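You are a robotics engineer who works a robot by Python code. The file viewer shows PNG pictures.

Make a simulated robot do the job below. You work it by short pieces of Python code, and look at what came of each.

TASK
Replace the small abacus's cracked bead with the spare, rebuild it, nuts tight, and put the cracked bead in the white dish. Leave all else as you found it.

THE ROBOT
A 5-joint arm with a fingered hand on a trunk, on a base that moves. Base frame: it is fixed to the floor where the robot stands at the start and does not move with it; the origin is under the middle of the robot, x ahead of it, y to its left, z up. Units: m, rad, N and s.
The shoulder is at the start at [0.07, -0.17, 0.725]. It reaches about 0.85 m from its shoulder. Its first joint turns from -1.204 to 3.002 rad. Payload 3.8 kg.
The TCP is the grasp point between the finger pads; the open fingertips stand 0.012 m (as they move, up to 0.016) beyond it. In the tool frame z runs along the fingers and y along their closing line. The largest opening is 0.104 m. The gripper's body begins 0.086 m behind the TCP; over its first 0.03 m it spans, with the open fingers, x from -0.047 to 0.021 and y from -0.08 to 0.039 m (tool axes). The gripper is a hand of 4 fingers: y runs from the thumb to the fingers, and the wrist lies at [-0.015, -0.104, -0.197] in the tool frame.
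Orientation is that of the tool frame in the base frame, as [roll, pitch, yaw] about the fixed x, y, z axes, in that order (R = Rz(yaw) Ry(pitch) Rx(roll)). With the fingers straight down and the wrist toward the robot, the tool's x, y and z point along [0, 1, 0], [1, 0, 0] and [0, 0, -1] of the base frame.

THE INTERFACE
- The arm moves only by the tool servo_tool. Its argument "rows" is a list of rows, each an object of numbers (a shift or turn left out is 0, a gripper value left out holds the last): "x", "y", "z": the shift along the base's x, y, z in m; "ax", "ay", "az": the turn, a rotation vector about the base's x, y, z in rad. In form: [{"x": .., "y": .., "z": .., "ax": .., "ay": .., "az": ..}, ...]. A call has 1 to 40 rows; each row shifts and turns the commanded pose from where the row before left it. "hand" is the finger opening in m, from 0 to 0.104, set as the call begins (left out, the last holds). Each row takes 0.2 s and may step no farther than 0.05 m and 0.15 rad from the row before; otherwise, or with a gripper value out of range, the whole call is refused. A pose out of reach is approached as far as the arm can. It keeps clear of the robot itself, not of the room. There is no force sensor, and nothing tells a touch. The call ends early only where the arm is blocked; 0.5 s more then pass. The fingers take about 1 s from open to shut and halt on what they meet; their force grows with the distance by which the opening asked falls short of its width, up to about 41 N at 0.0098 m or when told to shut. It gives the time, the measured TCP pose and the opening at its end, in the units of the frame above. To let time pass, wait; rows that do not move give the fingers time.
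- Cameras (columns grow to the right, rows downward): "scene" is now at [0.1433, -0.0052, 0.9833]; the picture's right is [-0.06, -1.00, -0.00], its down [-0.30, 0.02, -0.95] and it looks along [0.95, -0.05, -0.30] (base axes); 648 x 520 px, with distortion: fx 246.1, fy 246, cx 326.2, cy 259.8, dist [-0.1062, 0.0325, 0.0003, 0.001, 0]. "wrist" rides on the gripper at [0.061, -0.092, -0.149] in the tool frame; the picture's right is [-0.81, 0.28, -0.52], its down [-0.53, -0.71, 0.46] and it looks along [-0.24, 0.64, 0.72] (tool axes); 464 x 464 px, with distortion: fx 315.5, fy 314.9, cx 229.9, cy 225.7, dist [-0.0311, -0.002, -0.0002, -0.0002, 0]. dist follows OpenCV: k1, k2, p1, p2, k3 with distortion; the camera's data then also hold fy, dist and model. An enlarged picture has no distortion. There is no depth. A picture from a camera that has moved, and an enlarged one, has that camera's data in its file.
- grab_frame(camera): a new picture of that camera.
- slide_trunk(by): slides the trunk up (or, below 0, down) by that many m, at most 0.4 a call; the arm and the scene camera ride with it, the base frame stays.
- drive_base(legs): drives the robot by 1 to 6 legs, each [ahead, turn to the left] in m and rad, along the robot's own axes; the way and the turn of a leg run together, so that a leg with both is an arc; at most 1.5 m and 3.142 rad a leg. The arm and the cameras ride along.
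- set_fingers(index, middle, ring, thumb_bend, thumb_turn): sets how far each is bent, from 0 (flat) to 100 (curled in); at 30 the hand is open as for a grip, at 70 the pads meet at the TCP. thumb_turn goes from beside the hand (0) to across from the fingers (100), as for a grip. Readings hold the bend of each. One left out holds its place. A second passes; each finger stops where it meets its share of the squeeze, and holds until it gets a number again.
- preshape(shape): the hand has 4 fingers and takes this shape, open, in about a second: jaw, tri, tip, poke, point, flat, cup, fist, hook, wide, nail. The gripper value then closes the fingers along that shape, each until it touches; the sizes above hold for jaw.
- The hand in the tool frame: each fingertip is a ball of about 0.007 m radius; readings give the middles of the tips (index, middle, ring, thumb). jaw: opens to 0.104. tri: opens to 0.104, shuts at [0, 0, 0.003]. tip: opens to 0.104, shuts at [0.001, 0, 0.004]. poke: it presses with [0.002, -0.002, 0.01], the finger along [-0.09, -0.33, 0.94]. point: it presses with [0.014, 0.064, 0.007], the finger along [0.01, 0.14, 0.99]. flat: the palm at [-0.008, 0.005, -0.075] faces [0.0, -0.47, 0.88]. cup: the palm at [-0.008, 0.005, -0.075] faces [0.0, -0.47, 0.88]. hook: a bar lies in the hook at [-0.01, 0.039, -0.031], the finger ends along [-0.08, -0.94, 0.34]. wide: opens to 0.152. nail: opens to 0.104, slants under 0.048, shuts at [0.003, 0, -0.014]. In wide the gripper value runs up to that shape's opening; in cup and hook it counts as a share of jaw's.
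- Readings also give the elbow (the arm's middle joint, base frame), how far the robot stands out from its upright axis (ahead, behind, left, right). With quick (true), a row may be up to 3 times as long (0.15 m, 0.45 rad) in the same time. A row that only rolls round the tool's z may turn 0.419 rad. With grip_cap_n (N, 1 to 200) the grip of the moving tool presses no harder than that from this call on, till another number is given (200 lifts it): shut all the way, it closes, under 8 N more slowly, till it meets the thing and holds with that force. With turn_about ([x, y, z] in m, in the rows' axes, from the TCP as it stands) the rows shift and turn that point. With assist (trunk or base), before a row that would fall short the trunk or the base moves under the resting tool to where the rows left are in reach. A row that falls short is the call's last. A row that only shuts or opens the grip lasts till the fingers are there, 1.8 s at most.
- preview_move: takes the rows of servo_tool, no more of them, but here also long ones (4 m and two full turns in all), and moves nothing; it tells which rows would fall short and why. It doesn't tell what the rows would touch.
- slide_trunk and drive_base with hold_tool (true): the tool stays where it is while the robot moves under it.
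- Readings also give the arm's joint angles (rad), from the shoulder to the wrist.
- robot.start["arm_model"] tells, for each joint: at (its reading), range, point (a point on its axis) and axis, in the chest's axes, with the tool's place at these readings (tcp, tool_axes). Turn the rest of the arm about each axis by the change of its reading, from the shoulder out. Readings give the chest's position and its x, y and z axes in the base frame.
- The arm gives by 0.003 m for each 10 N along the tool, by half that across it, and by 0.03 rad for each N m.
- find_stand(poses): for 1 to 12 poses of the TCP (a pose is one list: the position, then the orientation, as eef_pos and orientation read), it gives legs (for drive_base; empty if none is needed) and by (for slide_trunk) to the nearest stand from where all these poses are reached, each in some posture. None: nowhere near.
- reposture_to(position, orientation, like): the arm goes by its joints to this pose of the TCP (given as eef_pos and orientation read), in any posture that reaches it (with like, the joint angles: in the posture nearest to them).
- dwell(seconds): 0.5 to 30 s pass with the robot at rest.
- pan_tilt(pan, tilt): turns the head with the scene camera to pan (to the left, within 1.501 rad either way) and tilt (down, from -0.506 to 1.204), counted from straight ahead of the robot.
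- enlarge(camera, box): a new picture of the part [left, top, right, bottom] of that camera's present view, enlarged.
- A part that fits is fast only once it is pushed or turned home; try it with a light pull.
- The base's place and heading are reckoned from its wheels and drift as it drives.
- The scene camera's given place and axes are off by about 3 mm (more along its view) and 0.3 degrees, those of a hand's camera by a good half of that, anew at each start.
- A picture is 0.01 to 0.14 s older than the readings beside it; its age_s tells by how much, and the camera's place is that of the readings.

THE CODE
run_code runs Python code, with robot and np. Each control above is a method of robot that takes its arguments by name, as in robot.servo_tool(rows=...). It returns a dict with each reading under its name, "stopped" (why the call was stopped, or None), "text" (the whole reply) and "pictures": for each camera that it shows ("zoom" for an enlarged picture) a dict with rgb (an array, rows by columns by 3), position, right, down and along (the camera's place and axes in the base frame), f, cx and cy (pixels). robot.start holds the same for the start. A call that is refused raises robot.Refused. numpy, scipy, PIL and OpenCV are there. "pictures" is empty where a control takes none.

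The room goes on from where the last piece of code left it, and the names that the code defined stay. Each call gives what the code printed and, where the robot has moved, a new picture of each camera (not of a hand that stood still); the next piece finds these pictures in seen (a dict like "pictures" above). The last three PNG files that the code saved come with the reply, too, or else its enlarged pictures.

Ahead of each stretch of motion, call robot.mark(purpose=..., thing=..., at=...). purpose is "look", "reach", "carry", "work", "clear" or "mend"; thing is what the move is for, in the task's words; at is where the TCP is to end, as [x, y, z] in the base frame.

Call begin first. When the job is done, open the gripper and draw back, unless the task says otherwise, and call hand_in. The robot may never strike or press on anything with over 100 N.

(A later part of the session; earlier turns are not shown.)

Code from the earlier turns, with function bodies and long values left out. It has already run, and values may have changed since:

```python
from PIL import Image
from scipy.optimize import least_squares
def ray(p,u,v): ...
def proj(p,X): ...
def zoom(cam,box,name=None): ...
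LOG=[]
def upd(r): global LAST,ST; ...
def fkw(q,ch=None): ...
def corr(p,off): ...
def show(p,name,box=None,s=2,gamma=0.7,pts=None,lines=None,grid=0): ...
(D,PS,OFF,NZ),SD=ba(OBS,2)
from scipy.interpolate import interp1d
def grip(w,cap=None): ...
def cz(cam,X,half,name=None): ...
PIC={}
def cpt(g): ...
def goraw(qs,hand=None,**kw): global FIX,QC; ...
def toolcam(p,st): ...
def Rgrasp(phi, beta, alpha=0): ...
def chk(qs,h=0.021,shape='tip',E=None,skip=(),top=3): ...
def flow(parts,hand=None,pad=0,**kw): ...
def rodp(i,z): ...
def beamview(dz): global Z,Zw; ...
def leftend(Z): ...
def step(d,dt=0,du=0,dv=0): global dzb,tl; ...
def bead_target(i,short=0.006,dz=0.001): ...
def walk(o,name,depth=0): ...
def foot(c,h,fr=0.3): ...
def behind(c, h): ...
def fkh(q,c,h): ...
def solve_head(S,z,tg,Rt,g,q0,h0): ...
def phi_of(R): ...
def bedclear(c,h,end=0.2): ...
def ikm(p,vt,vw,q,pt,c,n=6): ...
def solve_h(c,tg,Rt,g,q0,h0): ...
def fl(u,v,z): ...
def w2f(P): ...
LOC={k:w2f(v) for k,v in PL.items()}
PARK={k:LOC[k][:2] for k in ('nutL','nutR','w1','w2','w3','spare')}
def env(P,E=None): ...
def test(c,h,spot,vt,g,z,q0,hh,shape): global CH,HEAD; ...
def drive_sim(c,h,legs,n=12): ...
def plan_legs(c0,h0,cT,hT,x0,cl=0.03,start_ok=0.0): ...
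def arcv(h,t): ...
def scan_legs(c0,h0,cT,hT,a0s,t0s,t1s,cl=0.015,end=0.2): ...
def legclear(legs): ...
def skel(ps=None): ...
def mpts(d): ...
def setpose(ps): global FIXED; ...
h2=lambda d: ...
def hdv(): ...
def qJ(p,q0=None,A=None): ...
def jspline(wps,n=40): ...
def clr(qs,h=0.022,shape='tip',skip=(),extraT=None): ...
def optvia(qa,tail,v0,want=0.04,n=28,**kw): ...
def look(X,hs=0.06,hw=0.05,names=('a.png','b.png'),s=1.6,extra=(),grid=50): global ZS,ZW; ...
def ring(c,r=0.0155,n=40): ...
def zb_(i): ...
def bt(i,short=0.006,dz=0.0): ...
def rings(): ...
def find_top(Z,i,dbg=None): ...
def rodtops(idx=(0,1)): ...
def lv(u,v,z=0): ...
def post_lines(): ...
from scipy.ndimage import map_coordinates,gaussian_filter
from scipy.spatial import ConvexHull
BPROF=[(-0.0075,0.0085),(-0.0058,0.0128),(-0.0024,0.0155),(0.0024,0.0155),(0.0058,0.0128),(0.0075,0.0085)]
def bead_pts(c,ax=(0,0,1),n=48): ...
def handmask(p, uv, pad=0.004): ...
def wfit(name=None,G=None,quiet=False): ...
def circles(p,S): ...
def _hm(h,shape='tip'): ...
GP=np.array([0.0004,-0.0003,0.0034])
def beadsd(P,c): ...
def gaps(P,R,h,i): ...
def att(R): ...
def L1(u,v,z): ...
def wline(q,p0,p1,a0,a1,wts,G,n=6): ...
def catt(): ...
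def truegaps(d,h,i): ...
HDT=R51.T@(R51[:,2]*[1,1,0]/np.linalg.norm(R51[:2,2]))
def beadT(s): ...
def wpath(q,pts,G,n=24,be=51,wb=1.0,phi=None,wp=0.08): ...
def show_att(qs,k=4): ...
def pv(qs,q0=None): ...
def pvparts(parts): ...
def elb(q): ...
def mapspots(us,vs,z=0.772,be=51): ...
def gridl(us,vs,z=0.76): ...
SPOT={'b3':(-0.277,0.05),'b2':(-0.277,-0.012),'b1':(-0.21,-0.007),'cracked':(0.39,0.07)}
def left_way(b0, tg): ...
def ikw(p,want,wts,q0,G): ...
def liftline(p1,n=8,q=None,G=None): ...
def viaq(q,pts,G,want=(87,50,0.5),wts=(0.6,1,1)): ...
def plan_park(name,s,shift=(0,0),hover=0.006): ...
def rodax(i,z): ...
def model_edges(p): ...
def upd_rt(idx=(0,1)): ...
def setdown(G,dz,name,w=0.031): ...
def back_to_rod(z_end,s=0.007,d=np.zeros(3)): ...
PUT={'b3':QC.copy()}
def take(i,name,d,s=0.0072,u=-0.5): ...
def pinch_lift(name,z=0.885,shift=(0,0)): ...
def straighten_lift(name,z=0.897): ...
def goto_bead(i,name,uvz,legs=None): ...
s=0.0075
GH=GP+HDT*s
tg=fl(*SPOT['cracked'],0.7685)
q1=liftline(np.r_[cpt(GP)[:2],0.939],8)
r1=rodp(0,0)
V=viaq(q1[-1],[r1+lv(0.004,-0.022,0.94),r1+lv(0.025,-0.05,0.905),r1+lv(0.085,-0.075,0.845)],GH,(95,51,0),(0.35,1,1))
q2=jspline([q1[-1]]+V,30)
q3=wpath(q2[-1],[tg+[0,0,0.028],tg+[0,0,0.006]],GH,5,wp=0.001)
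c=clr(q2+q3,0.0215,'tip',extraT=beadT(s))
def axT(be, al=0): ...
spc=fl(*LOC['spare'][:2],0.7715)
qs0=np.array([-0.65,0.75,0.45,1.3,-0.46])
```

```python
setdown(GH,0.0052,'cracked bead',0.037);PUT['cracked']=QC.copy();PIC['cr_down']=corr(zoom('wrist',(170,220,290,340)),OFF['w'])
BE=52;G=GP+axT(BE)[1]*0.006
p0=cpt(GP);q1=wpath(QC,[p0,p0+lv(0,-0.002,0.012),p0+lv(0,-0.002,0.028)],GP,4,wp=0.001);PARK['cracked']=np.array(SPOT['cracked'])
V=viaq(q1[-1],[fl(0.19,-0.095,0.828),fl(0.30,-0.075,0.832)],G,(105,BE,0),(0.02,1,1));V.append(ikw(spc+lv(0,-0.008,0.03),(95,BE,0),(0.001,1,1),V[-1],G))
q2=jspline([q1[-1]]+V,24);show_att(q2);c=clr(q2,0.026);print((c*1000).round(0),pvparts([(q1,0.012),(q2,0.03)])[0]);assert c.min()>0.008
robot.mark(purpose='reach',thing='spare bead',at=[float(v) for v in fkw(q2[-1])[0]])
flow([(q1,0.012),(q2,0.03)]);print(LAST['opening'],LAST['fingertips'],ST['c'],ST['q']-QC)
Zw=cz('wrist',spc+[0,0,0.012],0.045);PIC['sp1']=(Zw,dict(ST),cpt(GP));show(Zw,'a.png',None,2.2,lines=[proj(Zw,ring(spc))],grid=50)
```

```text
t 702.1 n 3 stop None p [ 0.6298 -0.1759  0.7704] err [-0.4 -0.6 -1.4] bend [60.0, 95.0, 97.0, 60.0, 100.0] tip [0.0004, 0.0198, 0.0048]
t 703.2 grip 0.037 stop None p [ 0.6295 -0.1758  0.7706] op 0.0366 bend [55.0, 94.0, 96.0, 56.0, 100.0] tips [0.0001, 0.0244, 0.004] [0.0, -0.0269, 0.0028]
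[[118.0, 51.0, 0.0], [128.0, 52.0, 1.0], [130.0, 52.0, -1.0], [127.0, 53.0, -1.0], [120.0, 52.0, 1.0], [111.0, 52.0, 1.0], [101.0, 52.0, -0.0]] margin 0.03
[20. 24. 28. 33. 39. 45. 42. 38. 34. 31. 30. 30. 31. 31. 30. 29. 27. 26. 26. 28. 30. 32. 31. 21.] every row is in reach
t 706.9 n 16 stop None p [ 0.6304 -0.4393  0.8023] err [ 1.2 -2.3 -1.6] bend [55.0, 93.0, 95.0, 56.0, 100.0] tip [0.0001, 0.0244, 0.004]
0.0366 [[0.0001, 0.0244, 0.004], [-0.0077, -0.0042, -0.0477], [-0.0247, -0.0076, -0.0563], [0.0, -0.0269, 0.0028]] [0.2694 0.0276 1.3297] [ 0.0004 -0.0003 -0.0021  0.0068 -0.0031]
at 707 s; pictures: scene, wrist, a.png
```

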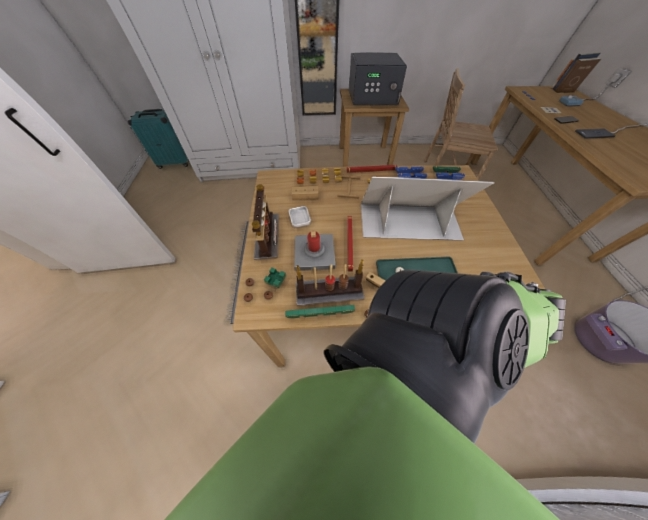

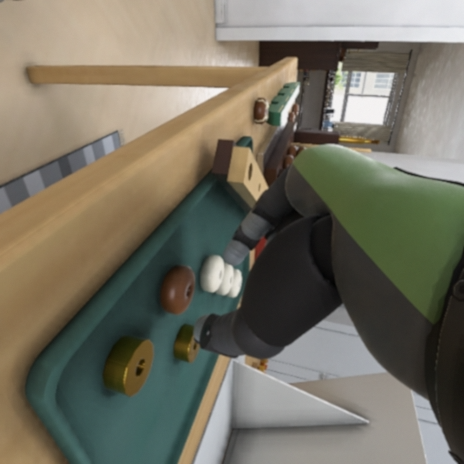

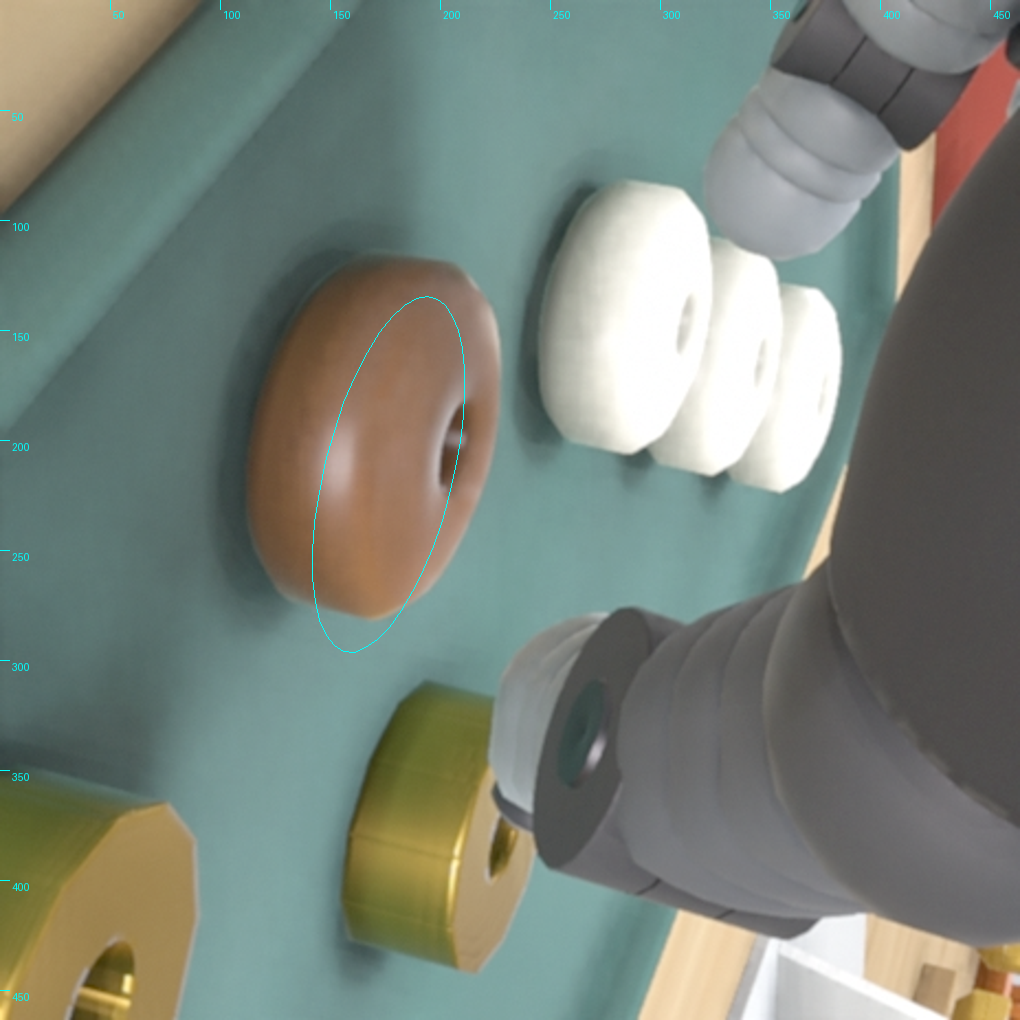

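```python
def sil(p,c,ax,sc=(1,1)):
    ax=np.array(ax,float);e1=np.cross(ax,[1,0,0]);e1/=np.linalg.norm(e1);e2=np.cross(ax,e1);a=np.linspace(0,2*np.pi,96,endpoint=False)
    B=np.vstack([z*sc[1]*ax+r*sc[0]*(np.outer(np.cos(a),e1)+np.outer(np.sin(a),e2)) for z,r in BPROF]);uv=proj(p,B+c);hv=ConvexHull(uv).vertices
    P=uv[hv];Bh=B[hv];P=np.vstack([P,P[:1]]);Bh=np.vstack([Bh,Bh[:1]]);d=np.r_[0,np.cumsum(np.linalg.norm(np.diff(P,axis=0),axis=1))];s=np.linspace(0,d[-1],90,endpoint=False)
    U=interp1d(d,P,axis=0)(s);X=interp1d(d,Bh,axis=0)(s);t=np.roll(U,-1,0)-np.roll(U,1,0);n=np.c_[t[:,1],-t[:,0]];n/=np.linalg.norm(n,axis=1)[:,None];n*=np.sign(((U-U.mean(0))*n).sum(1))[:,None]
    return X,U,n
def brownness(im):
    im=im.astype(float)+4;return np.log(im[...,0]/im[...,1])
def beadfit(views,c0,ax=(0,0,1),sig=(0.01,0.01,0.01),rngs=(4,2,1,0.7),free=False,names=None,s=2):
    # views: list of (picture, keep(U,n)->mask or None); edges where redness falls outward
    c0=np.array(c0,float);x=np.r_[c0,1,1];ims=[gaussian_filter(brownness(p['rgb']),1.2) for p,_ in views]
    for rg in rngs:
        obs=[]
        for (p,keep),im in zip(views,ims):
            pm=p['f']/np.linalg.norm(x[:3]-p['position'])/1000;X,U,n=sil(p,x[:3],ax,x[3:]);t=np.arange(-rg*pm,rg*pm,0.25);Q=U[:,None]+t[None,:,None]*n[:,None]
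            I=map_coordinates(im,[Q[...,1],Q[...,0]],order=1,mode='nearest');g=-np.gradient(I,axis=1)*4;k=g.argmax(1);gm=g[np.arange(len(k)),k]
            ok=(gm>0.012)&(k>0)&(k<len(t)-1)&(U>3).all(1)&(U<np.array(im.shape[::-1])-4).all(1)
            if keep is not None: ok&=keep(U,n)
            obs.append((p,X[ok]/np.r_[x[3],x[3],x[4]],(U+t[k][:,None]*n)[ok],n[ok],pm))
        def f(x,pr=True):
            r=[((proj(p,X*np.r_[x[3],x[3],x[4]]+x[:3]).reshape(-1,2)-T)*n).sum(1)/pm/0.15 for p,X,T,n,pm in obs if len(X)]
            r=np.concatenate(r);r=np.sign(r)*np.sqrt(2*np.log1p(r*r/2))*0.5
            return np.r_[r,(x[:3]-c0)/np.array(sig),(x[3:]-1)/(0.05 if free else 1e-5)]
        x=least_squares(f,x,x_scale=[1e-3]*3+[0.01]*2).x
    if names:
        for (p,X,T,n,pm),nm in zip(obs,names): U=sil(p,x[:3],ax,x[3:])[1];show(p,nm,None,s,pts=T,lines=[np.vstack([U,U[:1]])])
    return x,[len(o[1]) for o in obs]
Zp=cz('scene',fl(-0.245,0.02,0.7675),0.06);PIC['parked']=Zp;BP_={}
for k in ('b3','b2','b1'):
    x,n=beadfit([(Zp,None)],fl(*PARK[k],0.7675),sig=(.01,.01,1e-5),free=True,names=['b.png'],s=1.6);print(k,x,n,w2f(x[:3]));BP_[k]=x[:3]
x,n=beadfit([(PIC['sp1'][0],None)],spc,sig=(.01,.01,.01),rngs=(5,2,1,.7),names=['a.png']);print(x,n,(x[:3]-spc)*1000)
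x,n=beadfit([(PIC['sp1'][0],None)],spc,sig=(.01,.01,.0001),rngs=(5,2,1,.7),free=True);print(x,n,(x[:3]-spc)*1000)
```

```text
b3 [0.8578 0.1992 0.7675 0.9779 1.0104] [90] [-0.2796  0.0463  0.7675]
b2 [0.7986 0.2096 0.7675 0.9761 0.9976] [89] [-0.2791 -0.0139  0.7675]
b1 [0.79   0.1408 0.7675 0.9722 0.9986] [90] [-0.2099 -0.0097  0.7675]
[ 0.6394 -0.4383  0.7716  1.      1.    ] [81] [-6.2052 -0.4702  0.0781]
[ 0.6395 -0.4382  0.7715  0.9988  1.0048] [84] [-6.0617 -0.3715 -0.0011]
at 707 s; pictures: b.png, a.png
```

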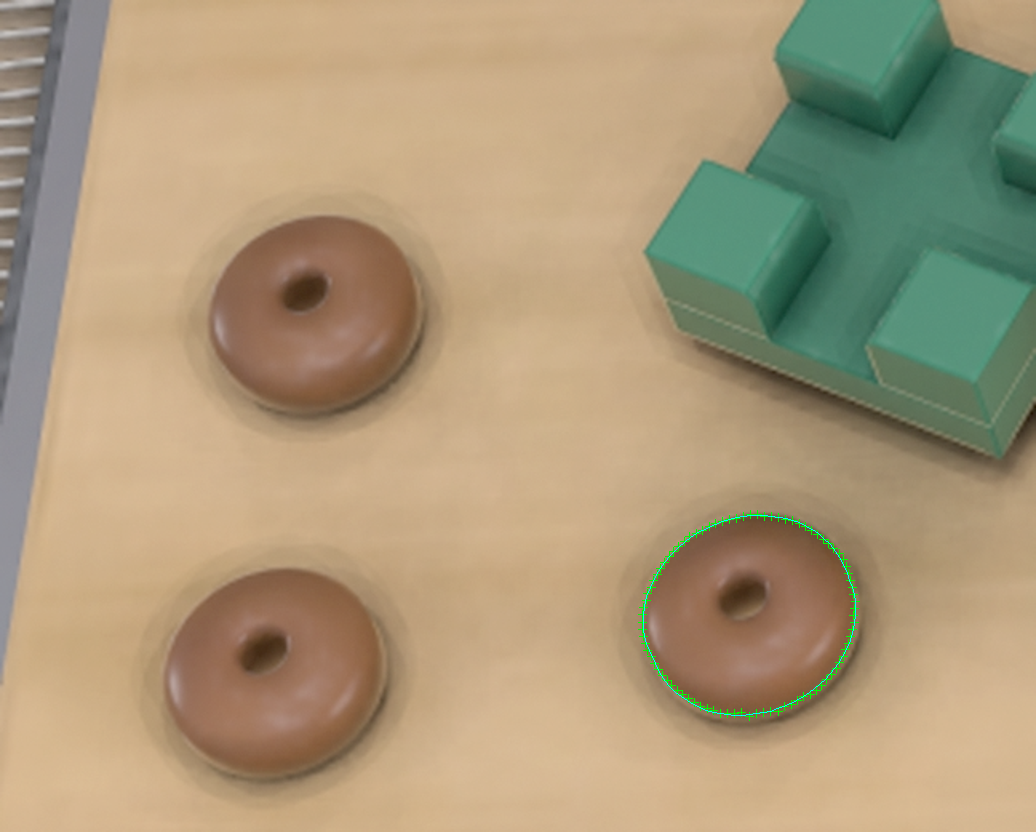

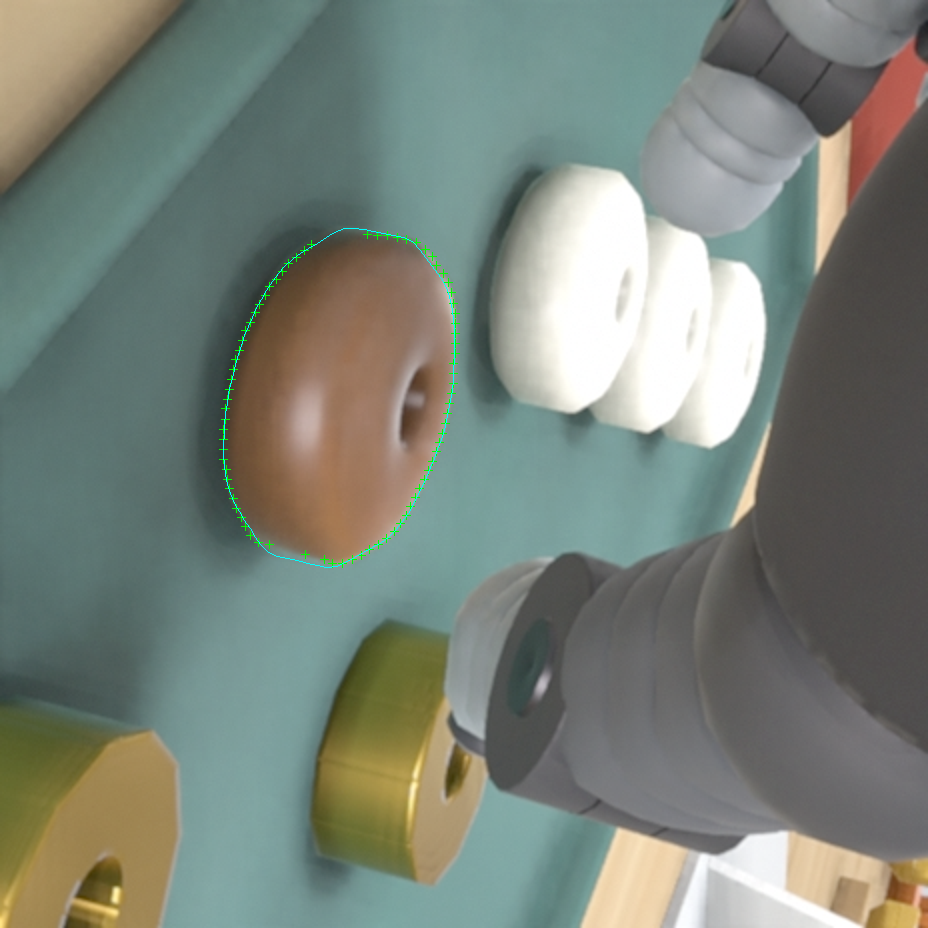

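```python
BPROF=[(z,r*0.978) for z,r in BPROF]
x,n=beadfit([(PIC['sp1'][0],None)],spc,sig=(.01,.01,.0012),rngs=(5,2,1,.7));print(x,n,(x[:3]-spc)*1000)
cmr=cpt(GP)-(ST['p']+ST['R']@GP);print(cmr)
b=x[:3]+cmr;G=GP+axT(BE)[1]*0.0055
qs=wpath(QC,[cpt(G),b+lv(0,-0.003,0.012),b+[0,0,0.0005]],G,8,be=BE,wp=0.001);show_att(qs);print(qs[-1],chk(qs,0.0256,skip=('table',),top=2))
robot.mark(purpose='reach',thing='spare bead',at=[float(v) for v in fkw(qs[-1])[0]])
flow([(qs,0.007)]);print(ST['c'],ST['q']-QC)
Zw=corr(zoom('wrist',(170,220,290,340)),OFF['w']);PIC['sp2']=(Zw,dict(ST),cpt(GP))
Image.fromarray(np.hstack([(255*(Z['rgb']/255.)**0.7).astype(np.uint8) for Z in (Zw,PIC['b3_down'])])).resize((1400,700),Image.BICUBIC).save('a.png')
```

```text
[ 0.6375 -0.4394  0.7724  1.      1.    ] [87] [-8.0865 -1.5768  0.9276]
[-0.0012  0.0023  0.0016]
[[101.0, 52.0, -0.0], [97.0, 52.0, 0.0], [95.0, 52.0, 0.0]] margin 0.3
[-0.6471  0.7387  0.3343  1.4105 -0.4663] [(6.1, 'index', 'rim', 7), (7.2, 'thumb', 'p_nutL', 7)]
t 708.4 n 5 stop None p [ 0.628  -0.4373  0.7763] err [-0.4 -0.9 -0.6] bend [55.0, 93.0, 95.0, 56.0, 100.0] tip [0.0001, 0.0244, 0.004]
[0.2694 0.0276 1.3297] [ 0.0031 -0.0007 -0.0083  0.0105  0.0003]
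at 708 s; pictures: scene, wrist, a.png
```

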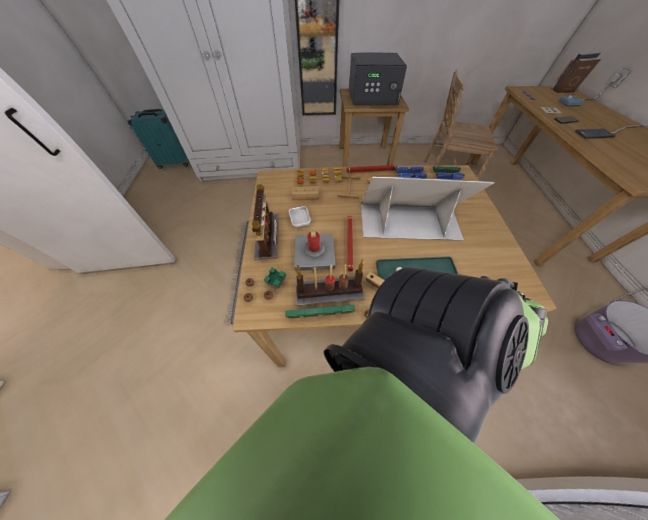

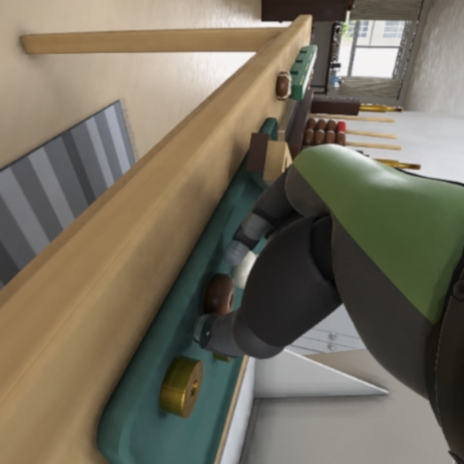

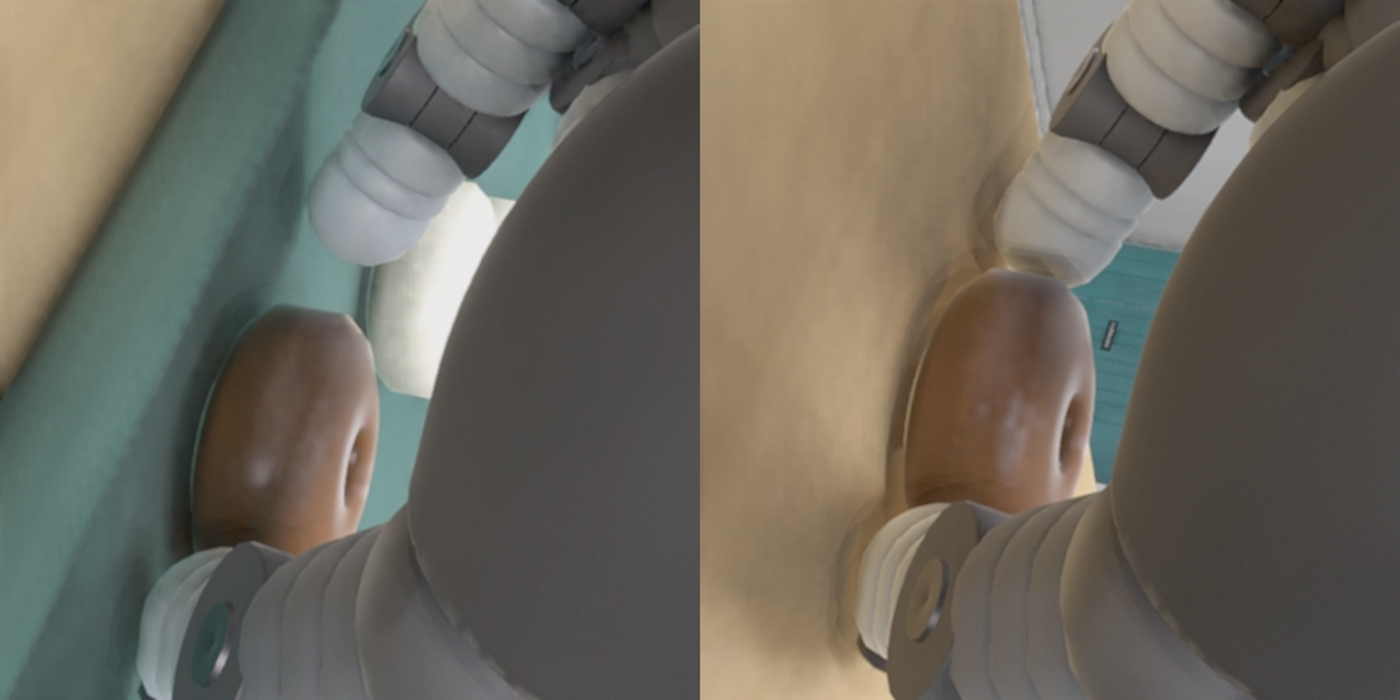

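```python
W0=corr(robot.grab_frame(camera='wrist')['pictures']['wrist'],OFF['w']);WT=toolcam(W0,ST)
Zt=toolcam(Zw,ST)
def astool(Z):
    # a fixed-box wrist zoom expressed in the tool frame
    q=dict(Zt);q['rgb']=Z['rgb'];return q
def keepfree(U,n): return (U[:,1]<318)&~((n[:,1]<-0.85))
def inhand(Z,be=51,names=None):
    upT,hdT=axT(be);x,n=beadfit([(astool(Z),keepfree)],GP+hdT*0.008,upT,sig=(.02,.02,.02),rngs=(4,2,1,.7),names=names)
    dd=x[:3]-GP;return np.round([-dd[1]*1000,dd@hdT*1000,dd@upT*1000],1),n,x[:3]
print('b3',inhand(PIC['b3_down'],51,['b.png']));print('spare',inhand(Zw,52,['a.png']));print('cr',inhand(PIC['cr_down'],51))
```

```text
b3 (array([-1. ,  6.3, -1.8]), [42], array([-0.0022,  0.0007,  0.0094]))
spare (array([-1.9, 14.8, -4.5]), [40], array([-0.0052,  0.0016,  0.0179]))
cr (array([-2.2,  9.6, -3.9]), [35], array([-0.0026,  0.0019,  0.0133]))
at 708 s; pictures: b.png, a.png
```

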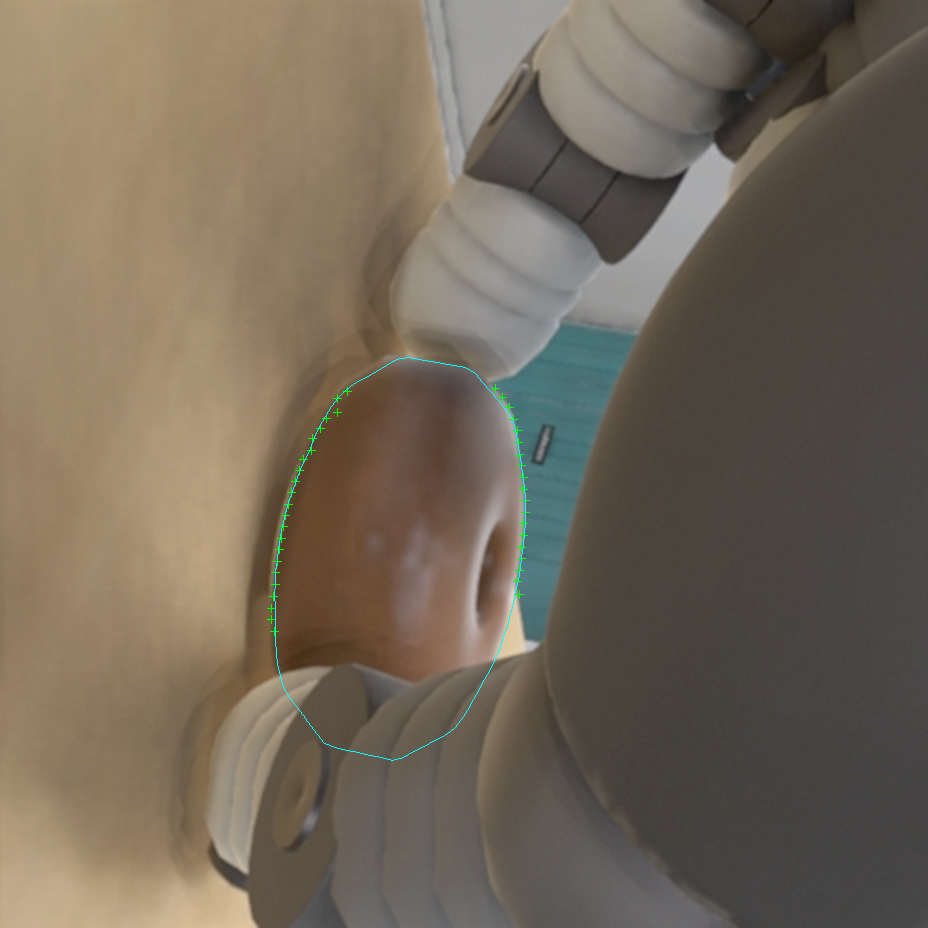

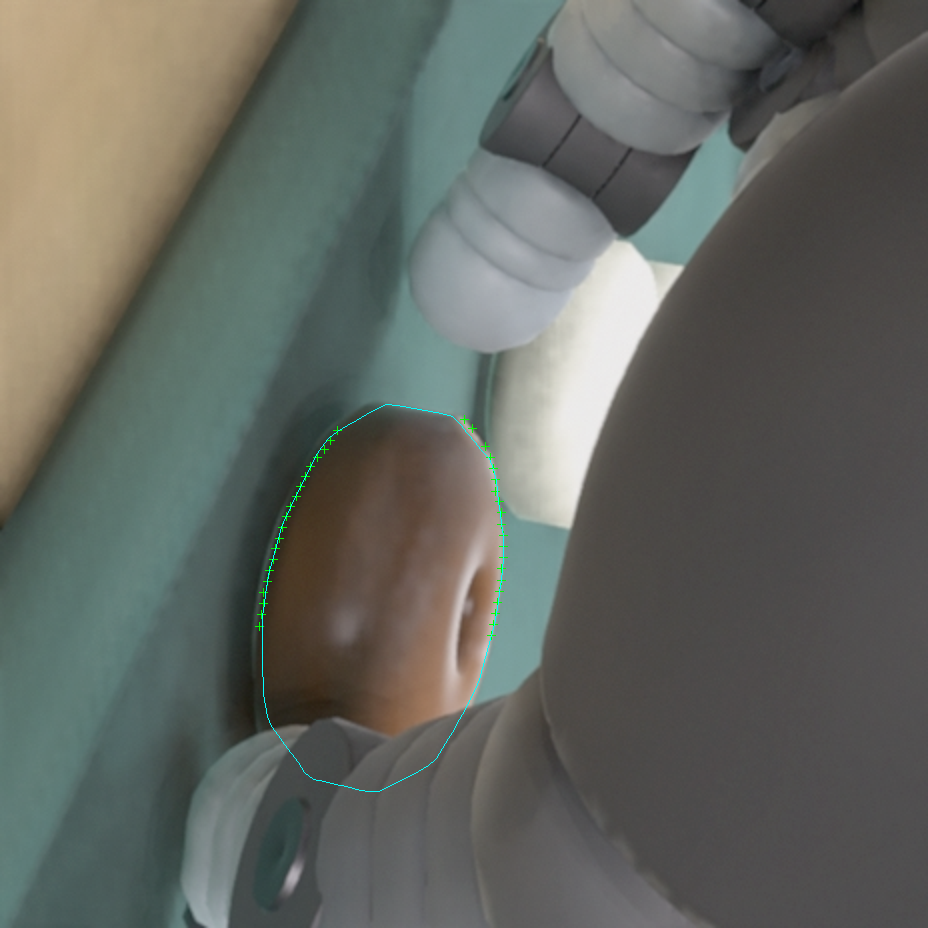

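```python
P,R=fkw(QC);p0=cpt(GP);hd=R[:,2]*[1,1,0];hd/=np.linalg.norm(hd)
qs=wpath(QC,[p0,p0+hd*0.0035-R[:,1]*0.0006-[0,0,0.0023]],GP,2,be=BE,wp=0.001);flow([(qs,0.003)])
robot.mark(purpose='carry',thing='spare bead',at=[float(v) for v in fkw(QC)[0]+[0,0,0.02]])
grip(0,1.5)
def handpic(): return corr(zoom('wrist',(170,220,290,340)),OFF['w'])
def cmp(*Zs): Image.fromarray(np.hstack([(255*(Z['rgb']/255.)**0.7).astype(np.uint8) for Z in Zs])).resize((640*len(Zs),640),Image.BICUBIC).save('a.png')
Zw=handpic();print(inhand(Zw,52));cmp(Zw,PIC['b3_down'])
```

```text
t 709.3 n 2 stop None p [ 0.6316 -0.4374  0.7739] err [-0.3 -0.3 -0.7] bend [55.0, 93.0, 95.0, 56.0, 100.0] tip [0.0001, 0.0244, 0.004]
t 710.0 grip 0 stop None p [ 0.6315 -0.4378  0.7739] op 0.0222 bend [60.0, 93.0, 95.0, 61.0, 100.0] tips [-0.0004, 0.0183, 0.0037] [-0.0013, -0.0205, 0.003]
(array([-3.8, 14.7, -2.2]), [44], array([-0.0069,  0.0035,  0.0163]))
at 710 s; pictures: scene, wrist, a.png
```

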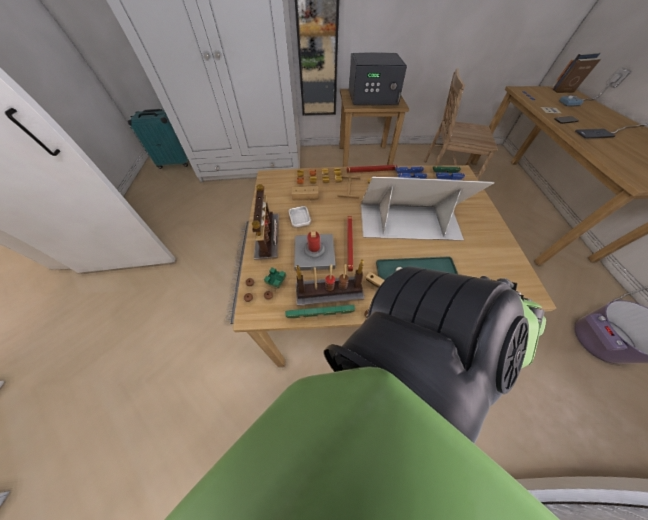

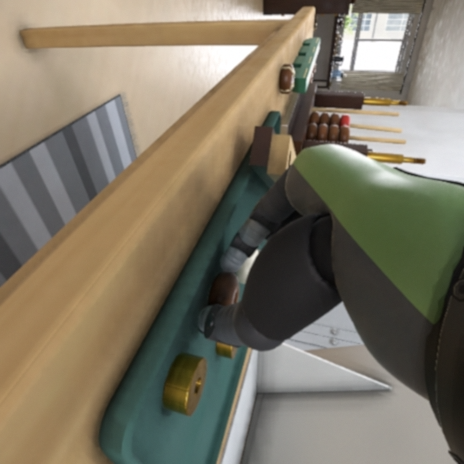

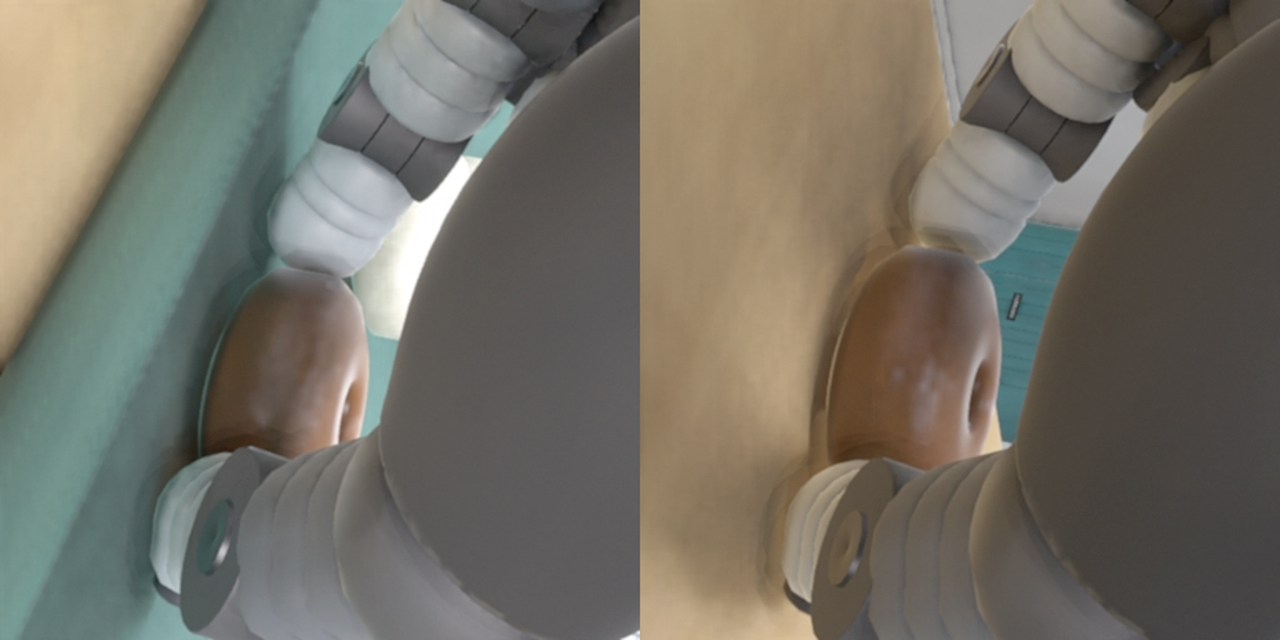

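```python
P,R=fkw(QC);p0=cpt(GP)
qs=wpath(QC,[p0,p0+hd*0.006-R[:,1]*0.0005+[0,0,0.0006]],GP,2,be=BE,wp=0.001)
robot.mark(purpose='mend',thing='spare bead',at=[float(v) for v in fkw(qs[-1])[0]])
grip(0.035,3);flow([(qs,0.003)]);grip(0,1.5)
Zw=handpic();print(inhand(Zw,52));cmp(Zw,PIC['b3_down'])
```

```text
t 711.1 grip 0.035 stop None p [ 0.6317 -0.4376  0.7737] op 0.0385 bend [56.0, 93.0, 95.0, 55.0, 100.0] tips [-0.0003, 0.0254, 0.0051] [-0.0012, -0.0261, 0.0021]
t 712.0 n 3 stop None p [ 0.6375 -0.4402  0.7741] err [-0.3 -2.3 -1.1] bend [56.0, 93.0, 95.0, 58.0, 100.0] tip [-0.0003, 0.0254, 0.0051]
t 712.9 grip 0 stop None p [ 0.6374 -0.4399  0.7744] op 0.0118 bend [62.0, 93.0, 95.0, 65.0, 100.0] tips [-0.0004, 0.0153, 0.0053] [0.0, -0.0153, 0.0027]
(array([-6.5, 25.6, -3.6]), [30], array([-0.0125,  0.0062,  0.0258]))
at 713 s; pictures: scene, wrist, a.png
```

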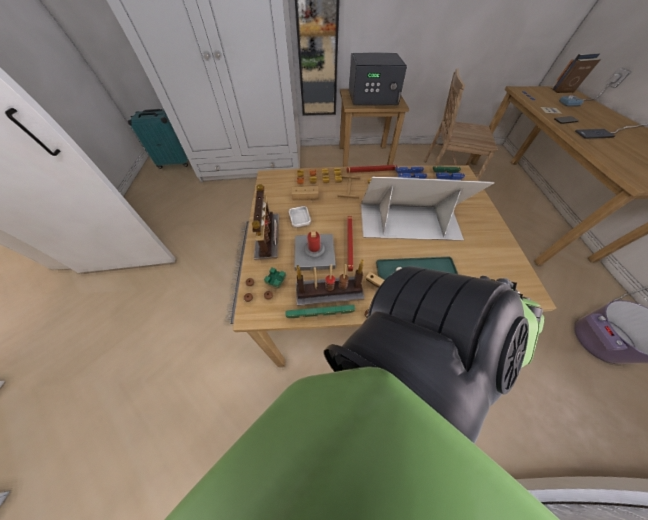

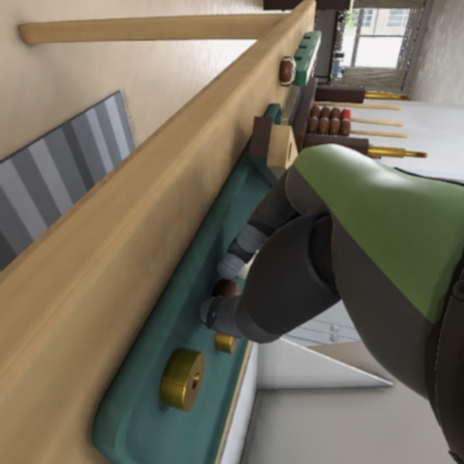

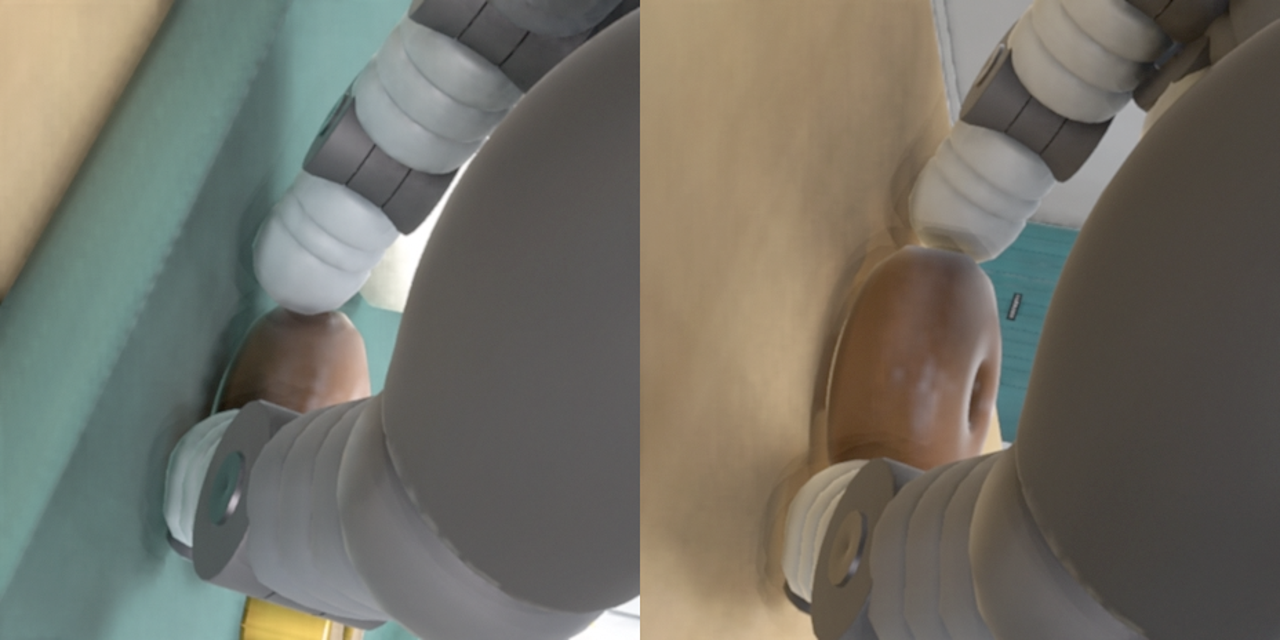

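```python
p0=cpt(GP);qs=wpath(QC,[p0,p0+hd*0.002+[0,0,0.022]],GP,4,be=BE,wp=0.001)
robot.mark(purpose='mend',thing='spare bead',at=[float(v) for v in fkw(qs[-1])[0]])
flow([(qs,0.008)],hand=0.038,pad=2);print(LAST['opening'],LAST['fingertips'])
bg=p0+hd*0.02-[0,0,0.0005]
Zh=cz('wrist',bg,0.026);PIC['sp3']=(Zh,dict(ST),cpt(GP));show(Zh,'a.png',None,2.2,gamma=0.55,grid=50)
Zo=PIC['sp1'][0];show(Zo,'b.png',(90,90,260,300),5,gamma=0.55,grid=20)
```

```text
t 715.0 n 6 stop None p [ 0.6394 -0.4389  0.7966] err [-0.4 -0.6 -0.6] bend [55.0, 93.0, 95.0, 55.0, 100.0] tip [-0.0008, 0.026, 0.0048]
0.0385 [[-0.0008, 0.026, 0.0048], [-0.0078, -0.0042, -0.0472], [-0.025, -0.007, -0.0556], [0.0001, -0.0271, 0.0032]]
at 715 s; pictures: scene, wrist, a.png, b.png
```

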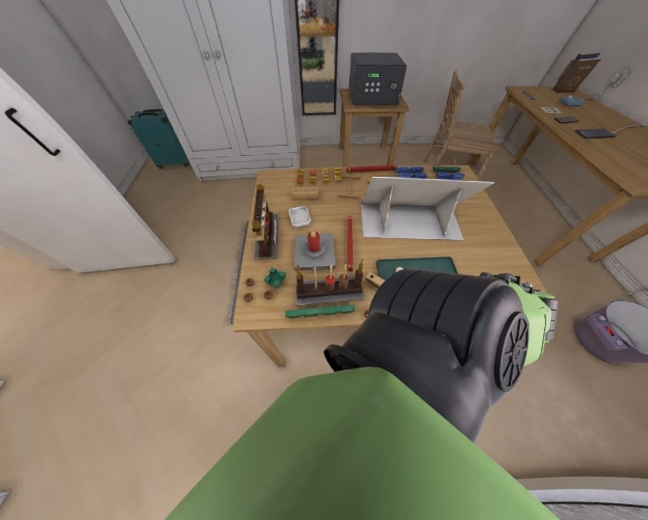

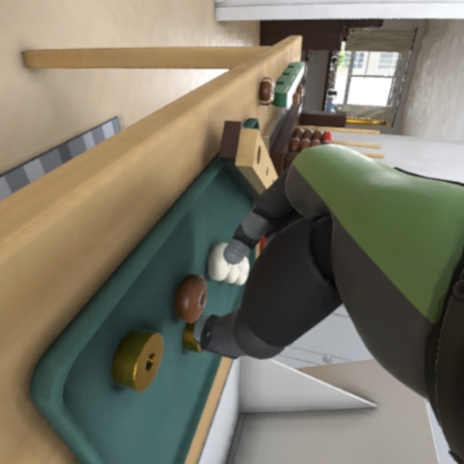

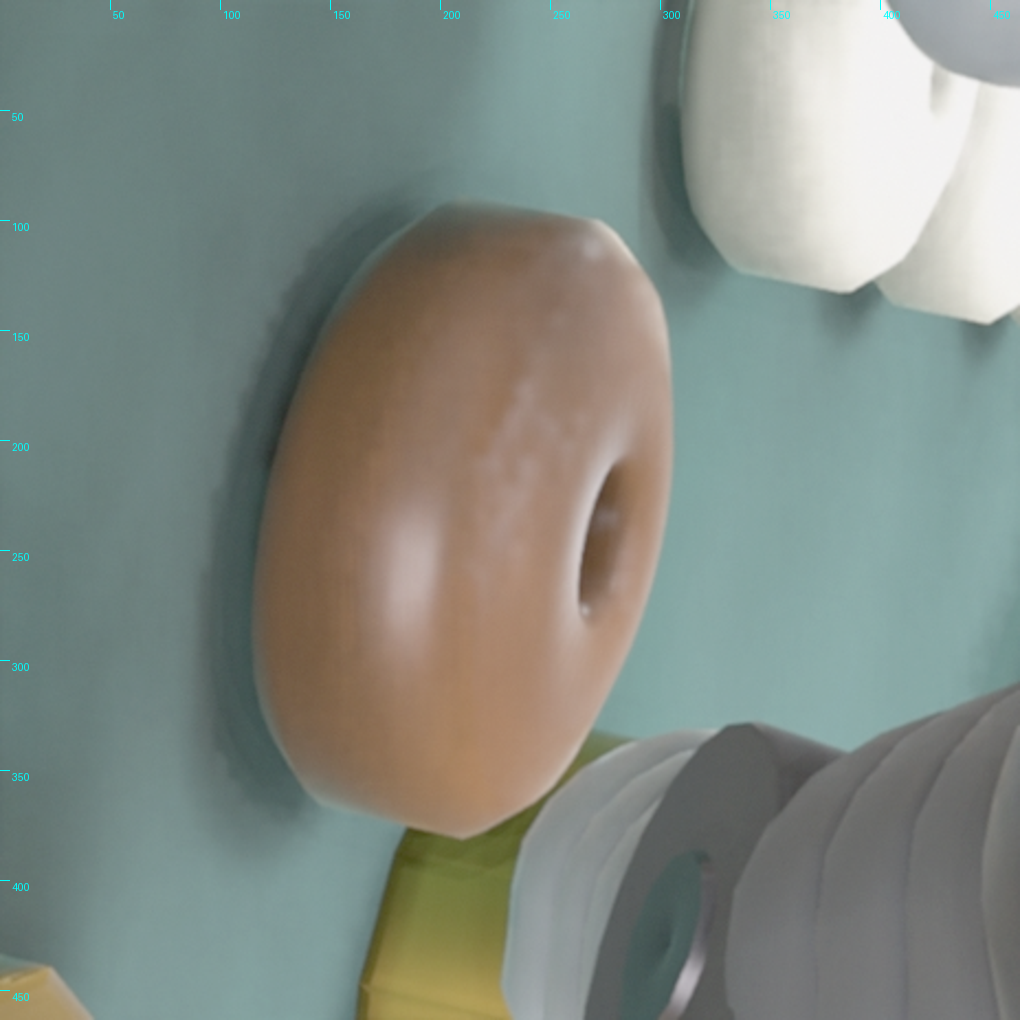

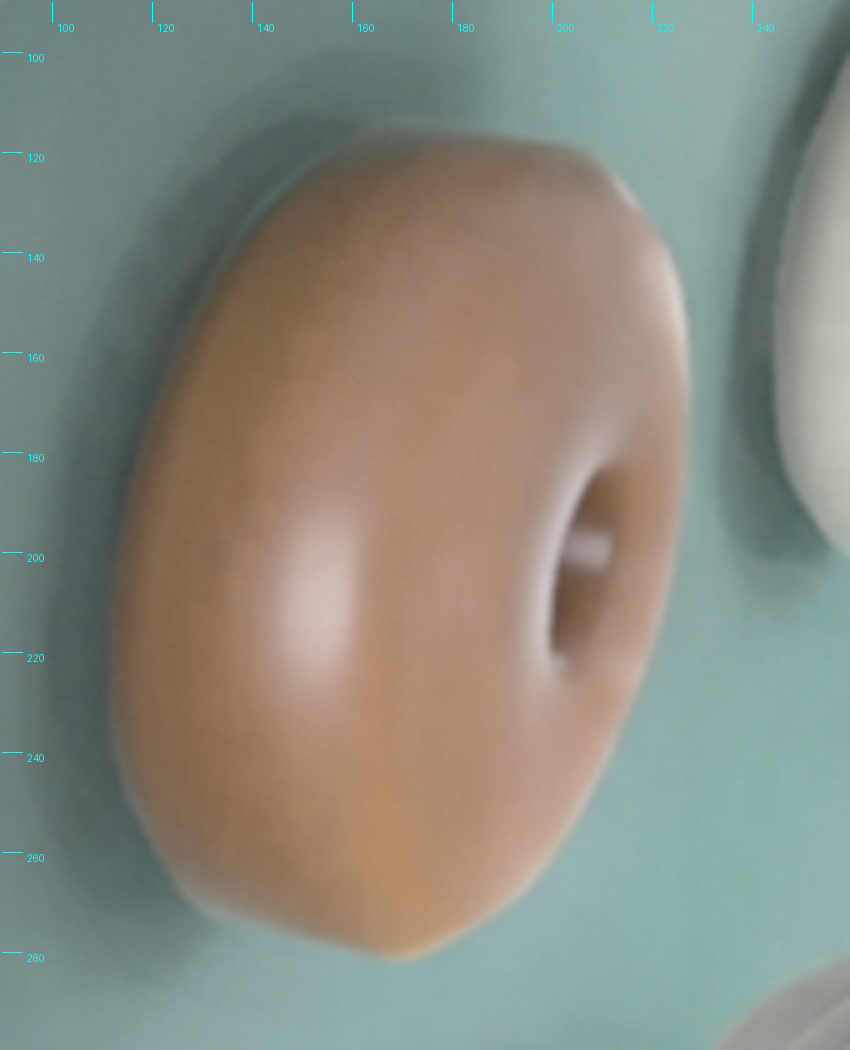

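```python
def bycorners(p,pts,R=0.0155):
    pts=np.array(pts,float);a=ray(p,*pts[:2].mean(0))[1];b=ray(p,*pts[2:].mean(0))[1];m=(a+b)/np.linalg.norm(a+b);return p['position']+m*R/np.sin(np.arccos(a@b)/2)
c3=(np.array([(448,201),(596,220),(320,804),(464,839)])+.5)/2.2-.5;c1=(np.array([(378,120),(583,146),(200,915),(402,962)])+.5)/5-.5+90
for R_ in (0.0155,0.01525,0.015):
    X1=bycorners(PIC['sp1'][0],c1,R_);X3=bycorners(Zh,c3,R_);print(R_,X1,X3,(X3-X1)*1000)
    for nm,X,key in (('first grip',X1,-9),('now',X3,-1)):
        l=[l for l in LOG if l['t']==710.0][0] if key==-9 else ST
        g=l['p']+l['R']@GP;dd=X-g;print('   ',nm,np.round([-dd@l['R'][:,1]*1000,dd@hd*1000,dd[2]*1000],1))
print(w2f(X3),w2f(X1))
```

```text
0.0155 [ 0.6429 -0.4359  0.7689] [ 0.6642 -0.4389  0.768 ] [21.3296 -2.9673 -0.9634]
    first grip [-3.   8.8 -2.6]
    now [  0.1  22.3 -26.2]
0.01525 [ 0.6403 -0.4375  0.7702] [ 0.6614 -0.4404  0.7691] [21.0963 -2.8549 -1.0704]
    first grip [-1.2  6.3 -1.3]
    now [  1.6  19.6 -25.1]
0.015 [ 0.6376 -0.4392  0.7714] [ 0.6585 -0.4419  0.7702] [20.863  -2.7424 -1.1774]
    first grip [ 0.7  3.8 -0.1]
    now [  3.1  16.8 -24. ]
[ 0.387  -0.0332  0.7702] [ 0.3881 -0.0542  0.7714]
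at 715 s; pictures: none, as the robot has not moved
```

```python
P,R=fkw(QC);p0=cpt(GP);hd=R[:,2]*[1,1,0];hd/=np.linalg.norm(hd)
tg=p0+hd*0.0168-R[:,1]*0.0002-[0,0,0.0236]
qs=wpath(QC,[p0,p0*0.3+tg*0.7+[0,0,0.001],tg],GP,6,be=BE,wp=0.001);show_att(qs);print(qs[-1])
robot.mark(purpose='mend',thing='spare bead',at=[float(v) for v in fkw(qs[-1])[0]])
flow([(qs,0.006)]);Z0=handpic();cmp(Z0,PIC['b3_down'])
```

```text
[[98.0, 52.0, 0.0], [93.0, 52.0, 0.0], [92.0, 52.0, 0.0]] margin 0.29
[-0.5932  0.754   0.3212  1.356  -0.4211]
t 716.7 n 6 stop None p [ 0.6562 -0.44    0.7738] err [-0.4 -2.   0.2] bend [55.0, 93.0, 95.0, 55.0, 100.0] tip [-0.0008, 0.026, 0.0048]
at 717 s; pictures: scene, wrist, a.png
```

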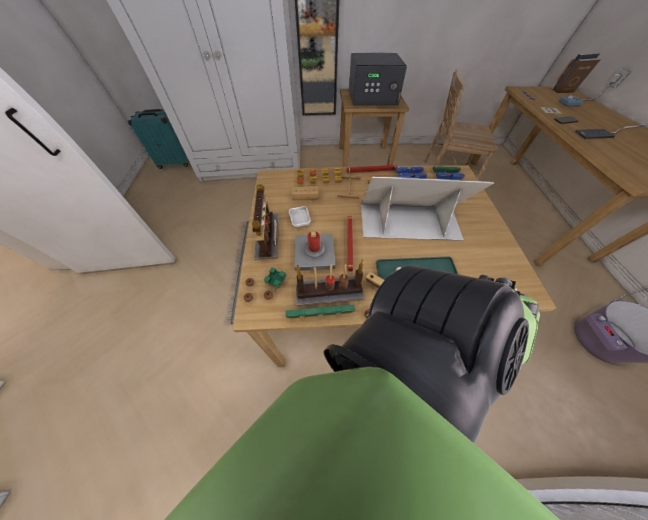

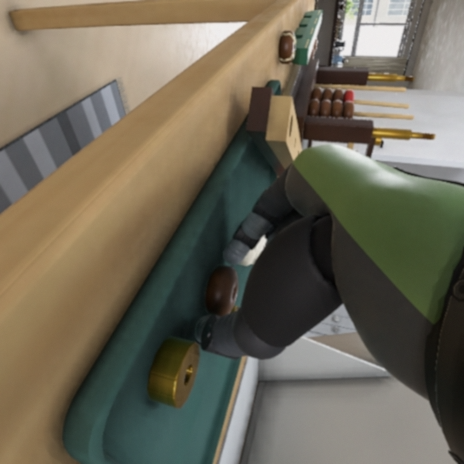

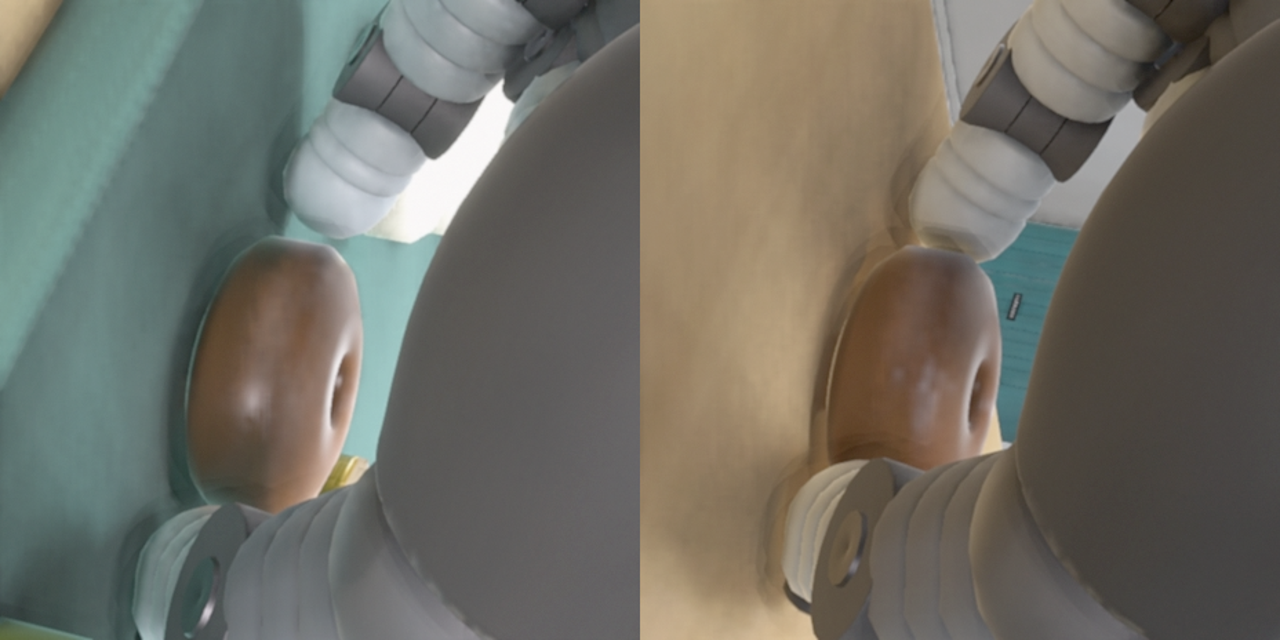

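```python
robot.mark(purpose='carry',thing='spare bead',at=[float(v) for v in fkw(QC)[0]+[0,0,0.03]])
grip(0,1.5);Zw=handpic();print(inhand(Zw,52));cmp(Zw,PIC['b3_down'])
```

```text
t 717.4 grip 0 stop None p [ 0.6566 -0.4401  0.7737] op 0.0246 bend [58.0, 93.0, 95.0, 60.0, 100.0] tips [0.0, 0.0213, 0.004] [-0.0014, -0.0216, 0.0033]
(array([-2.4,  4.6, -1.3]), [51], array([-0.0014,  0.0021,  0.0078]))
at 717 s; pictures: scene, wrist, a.png
```

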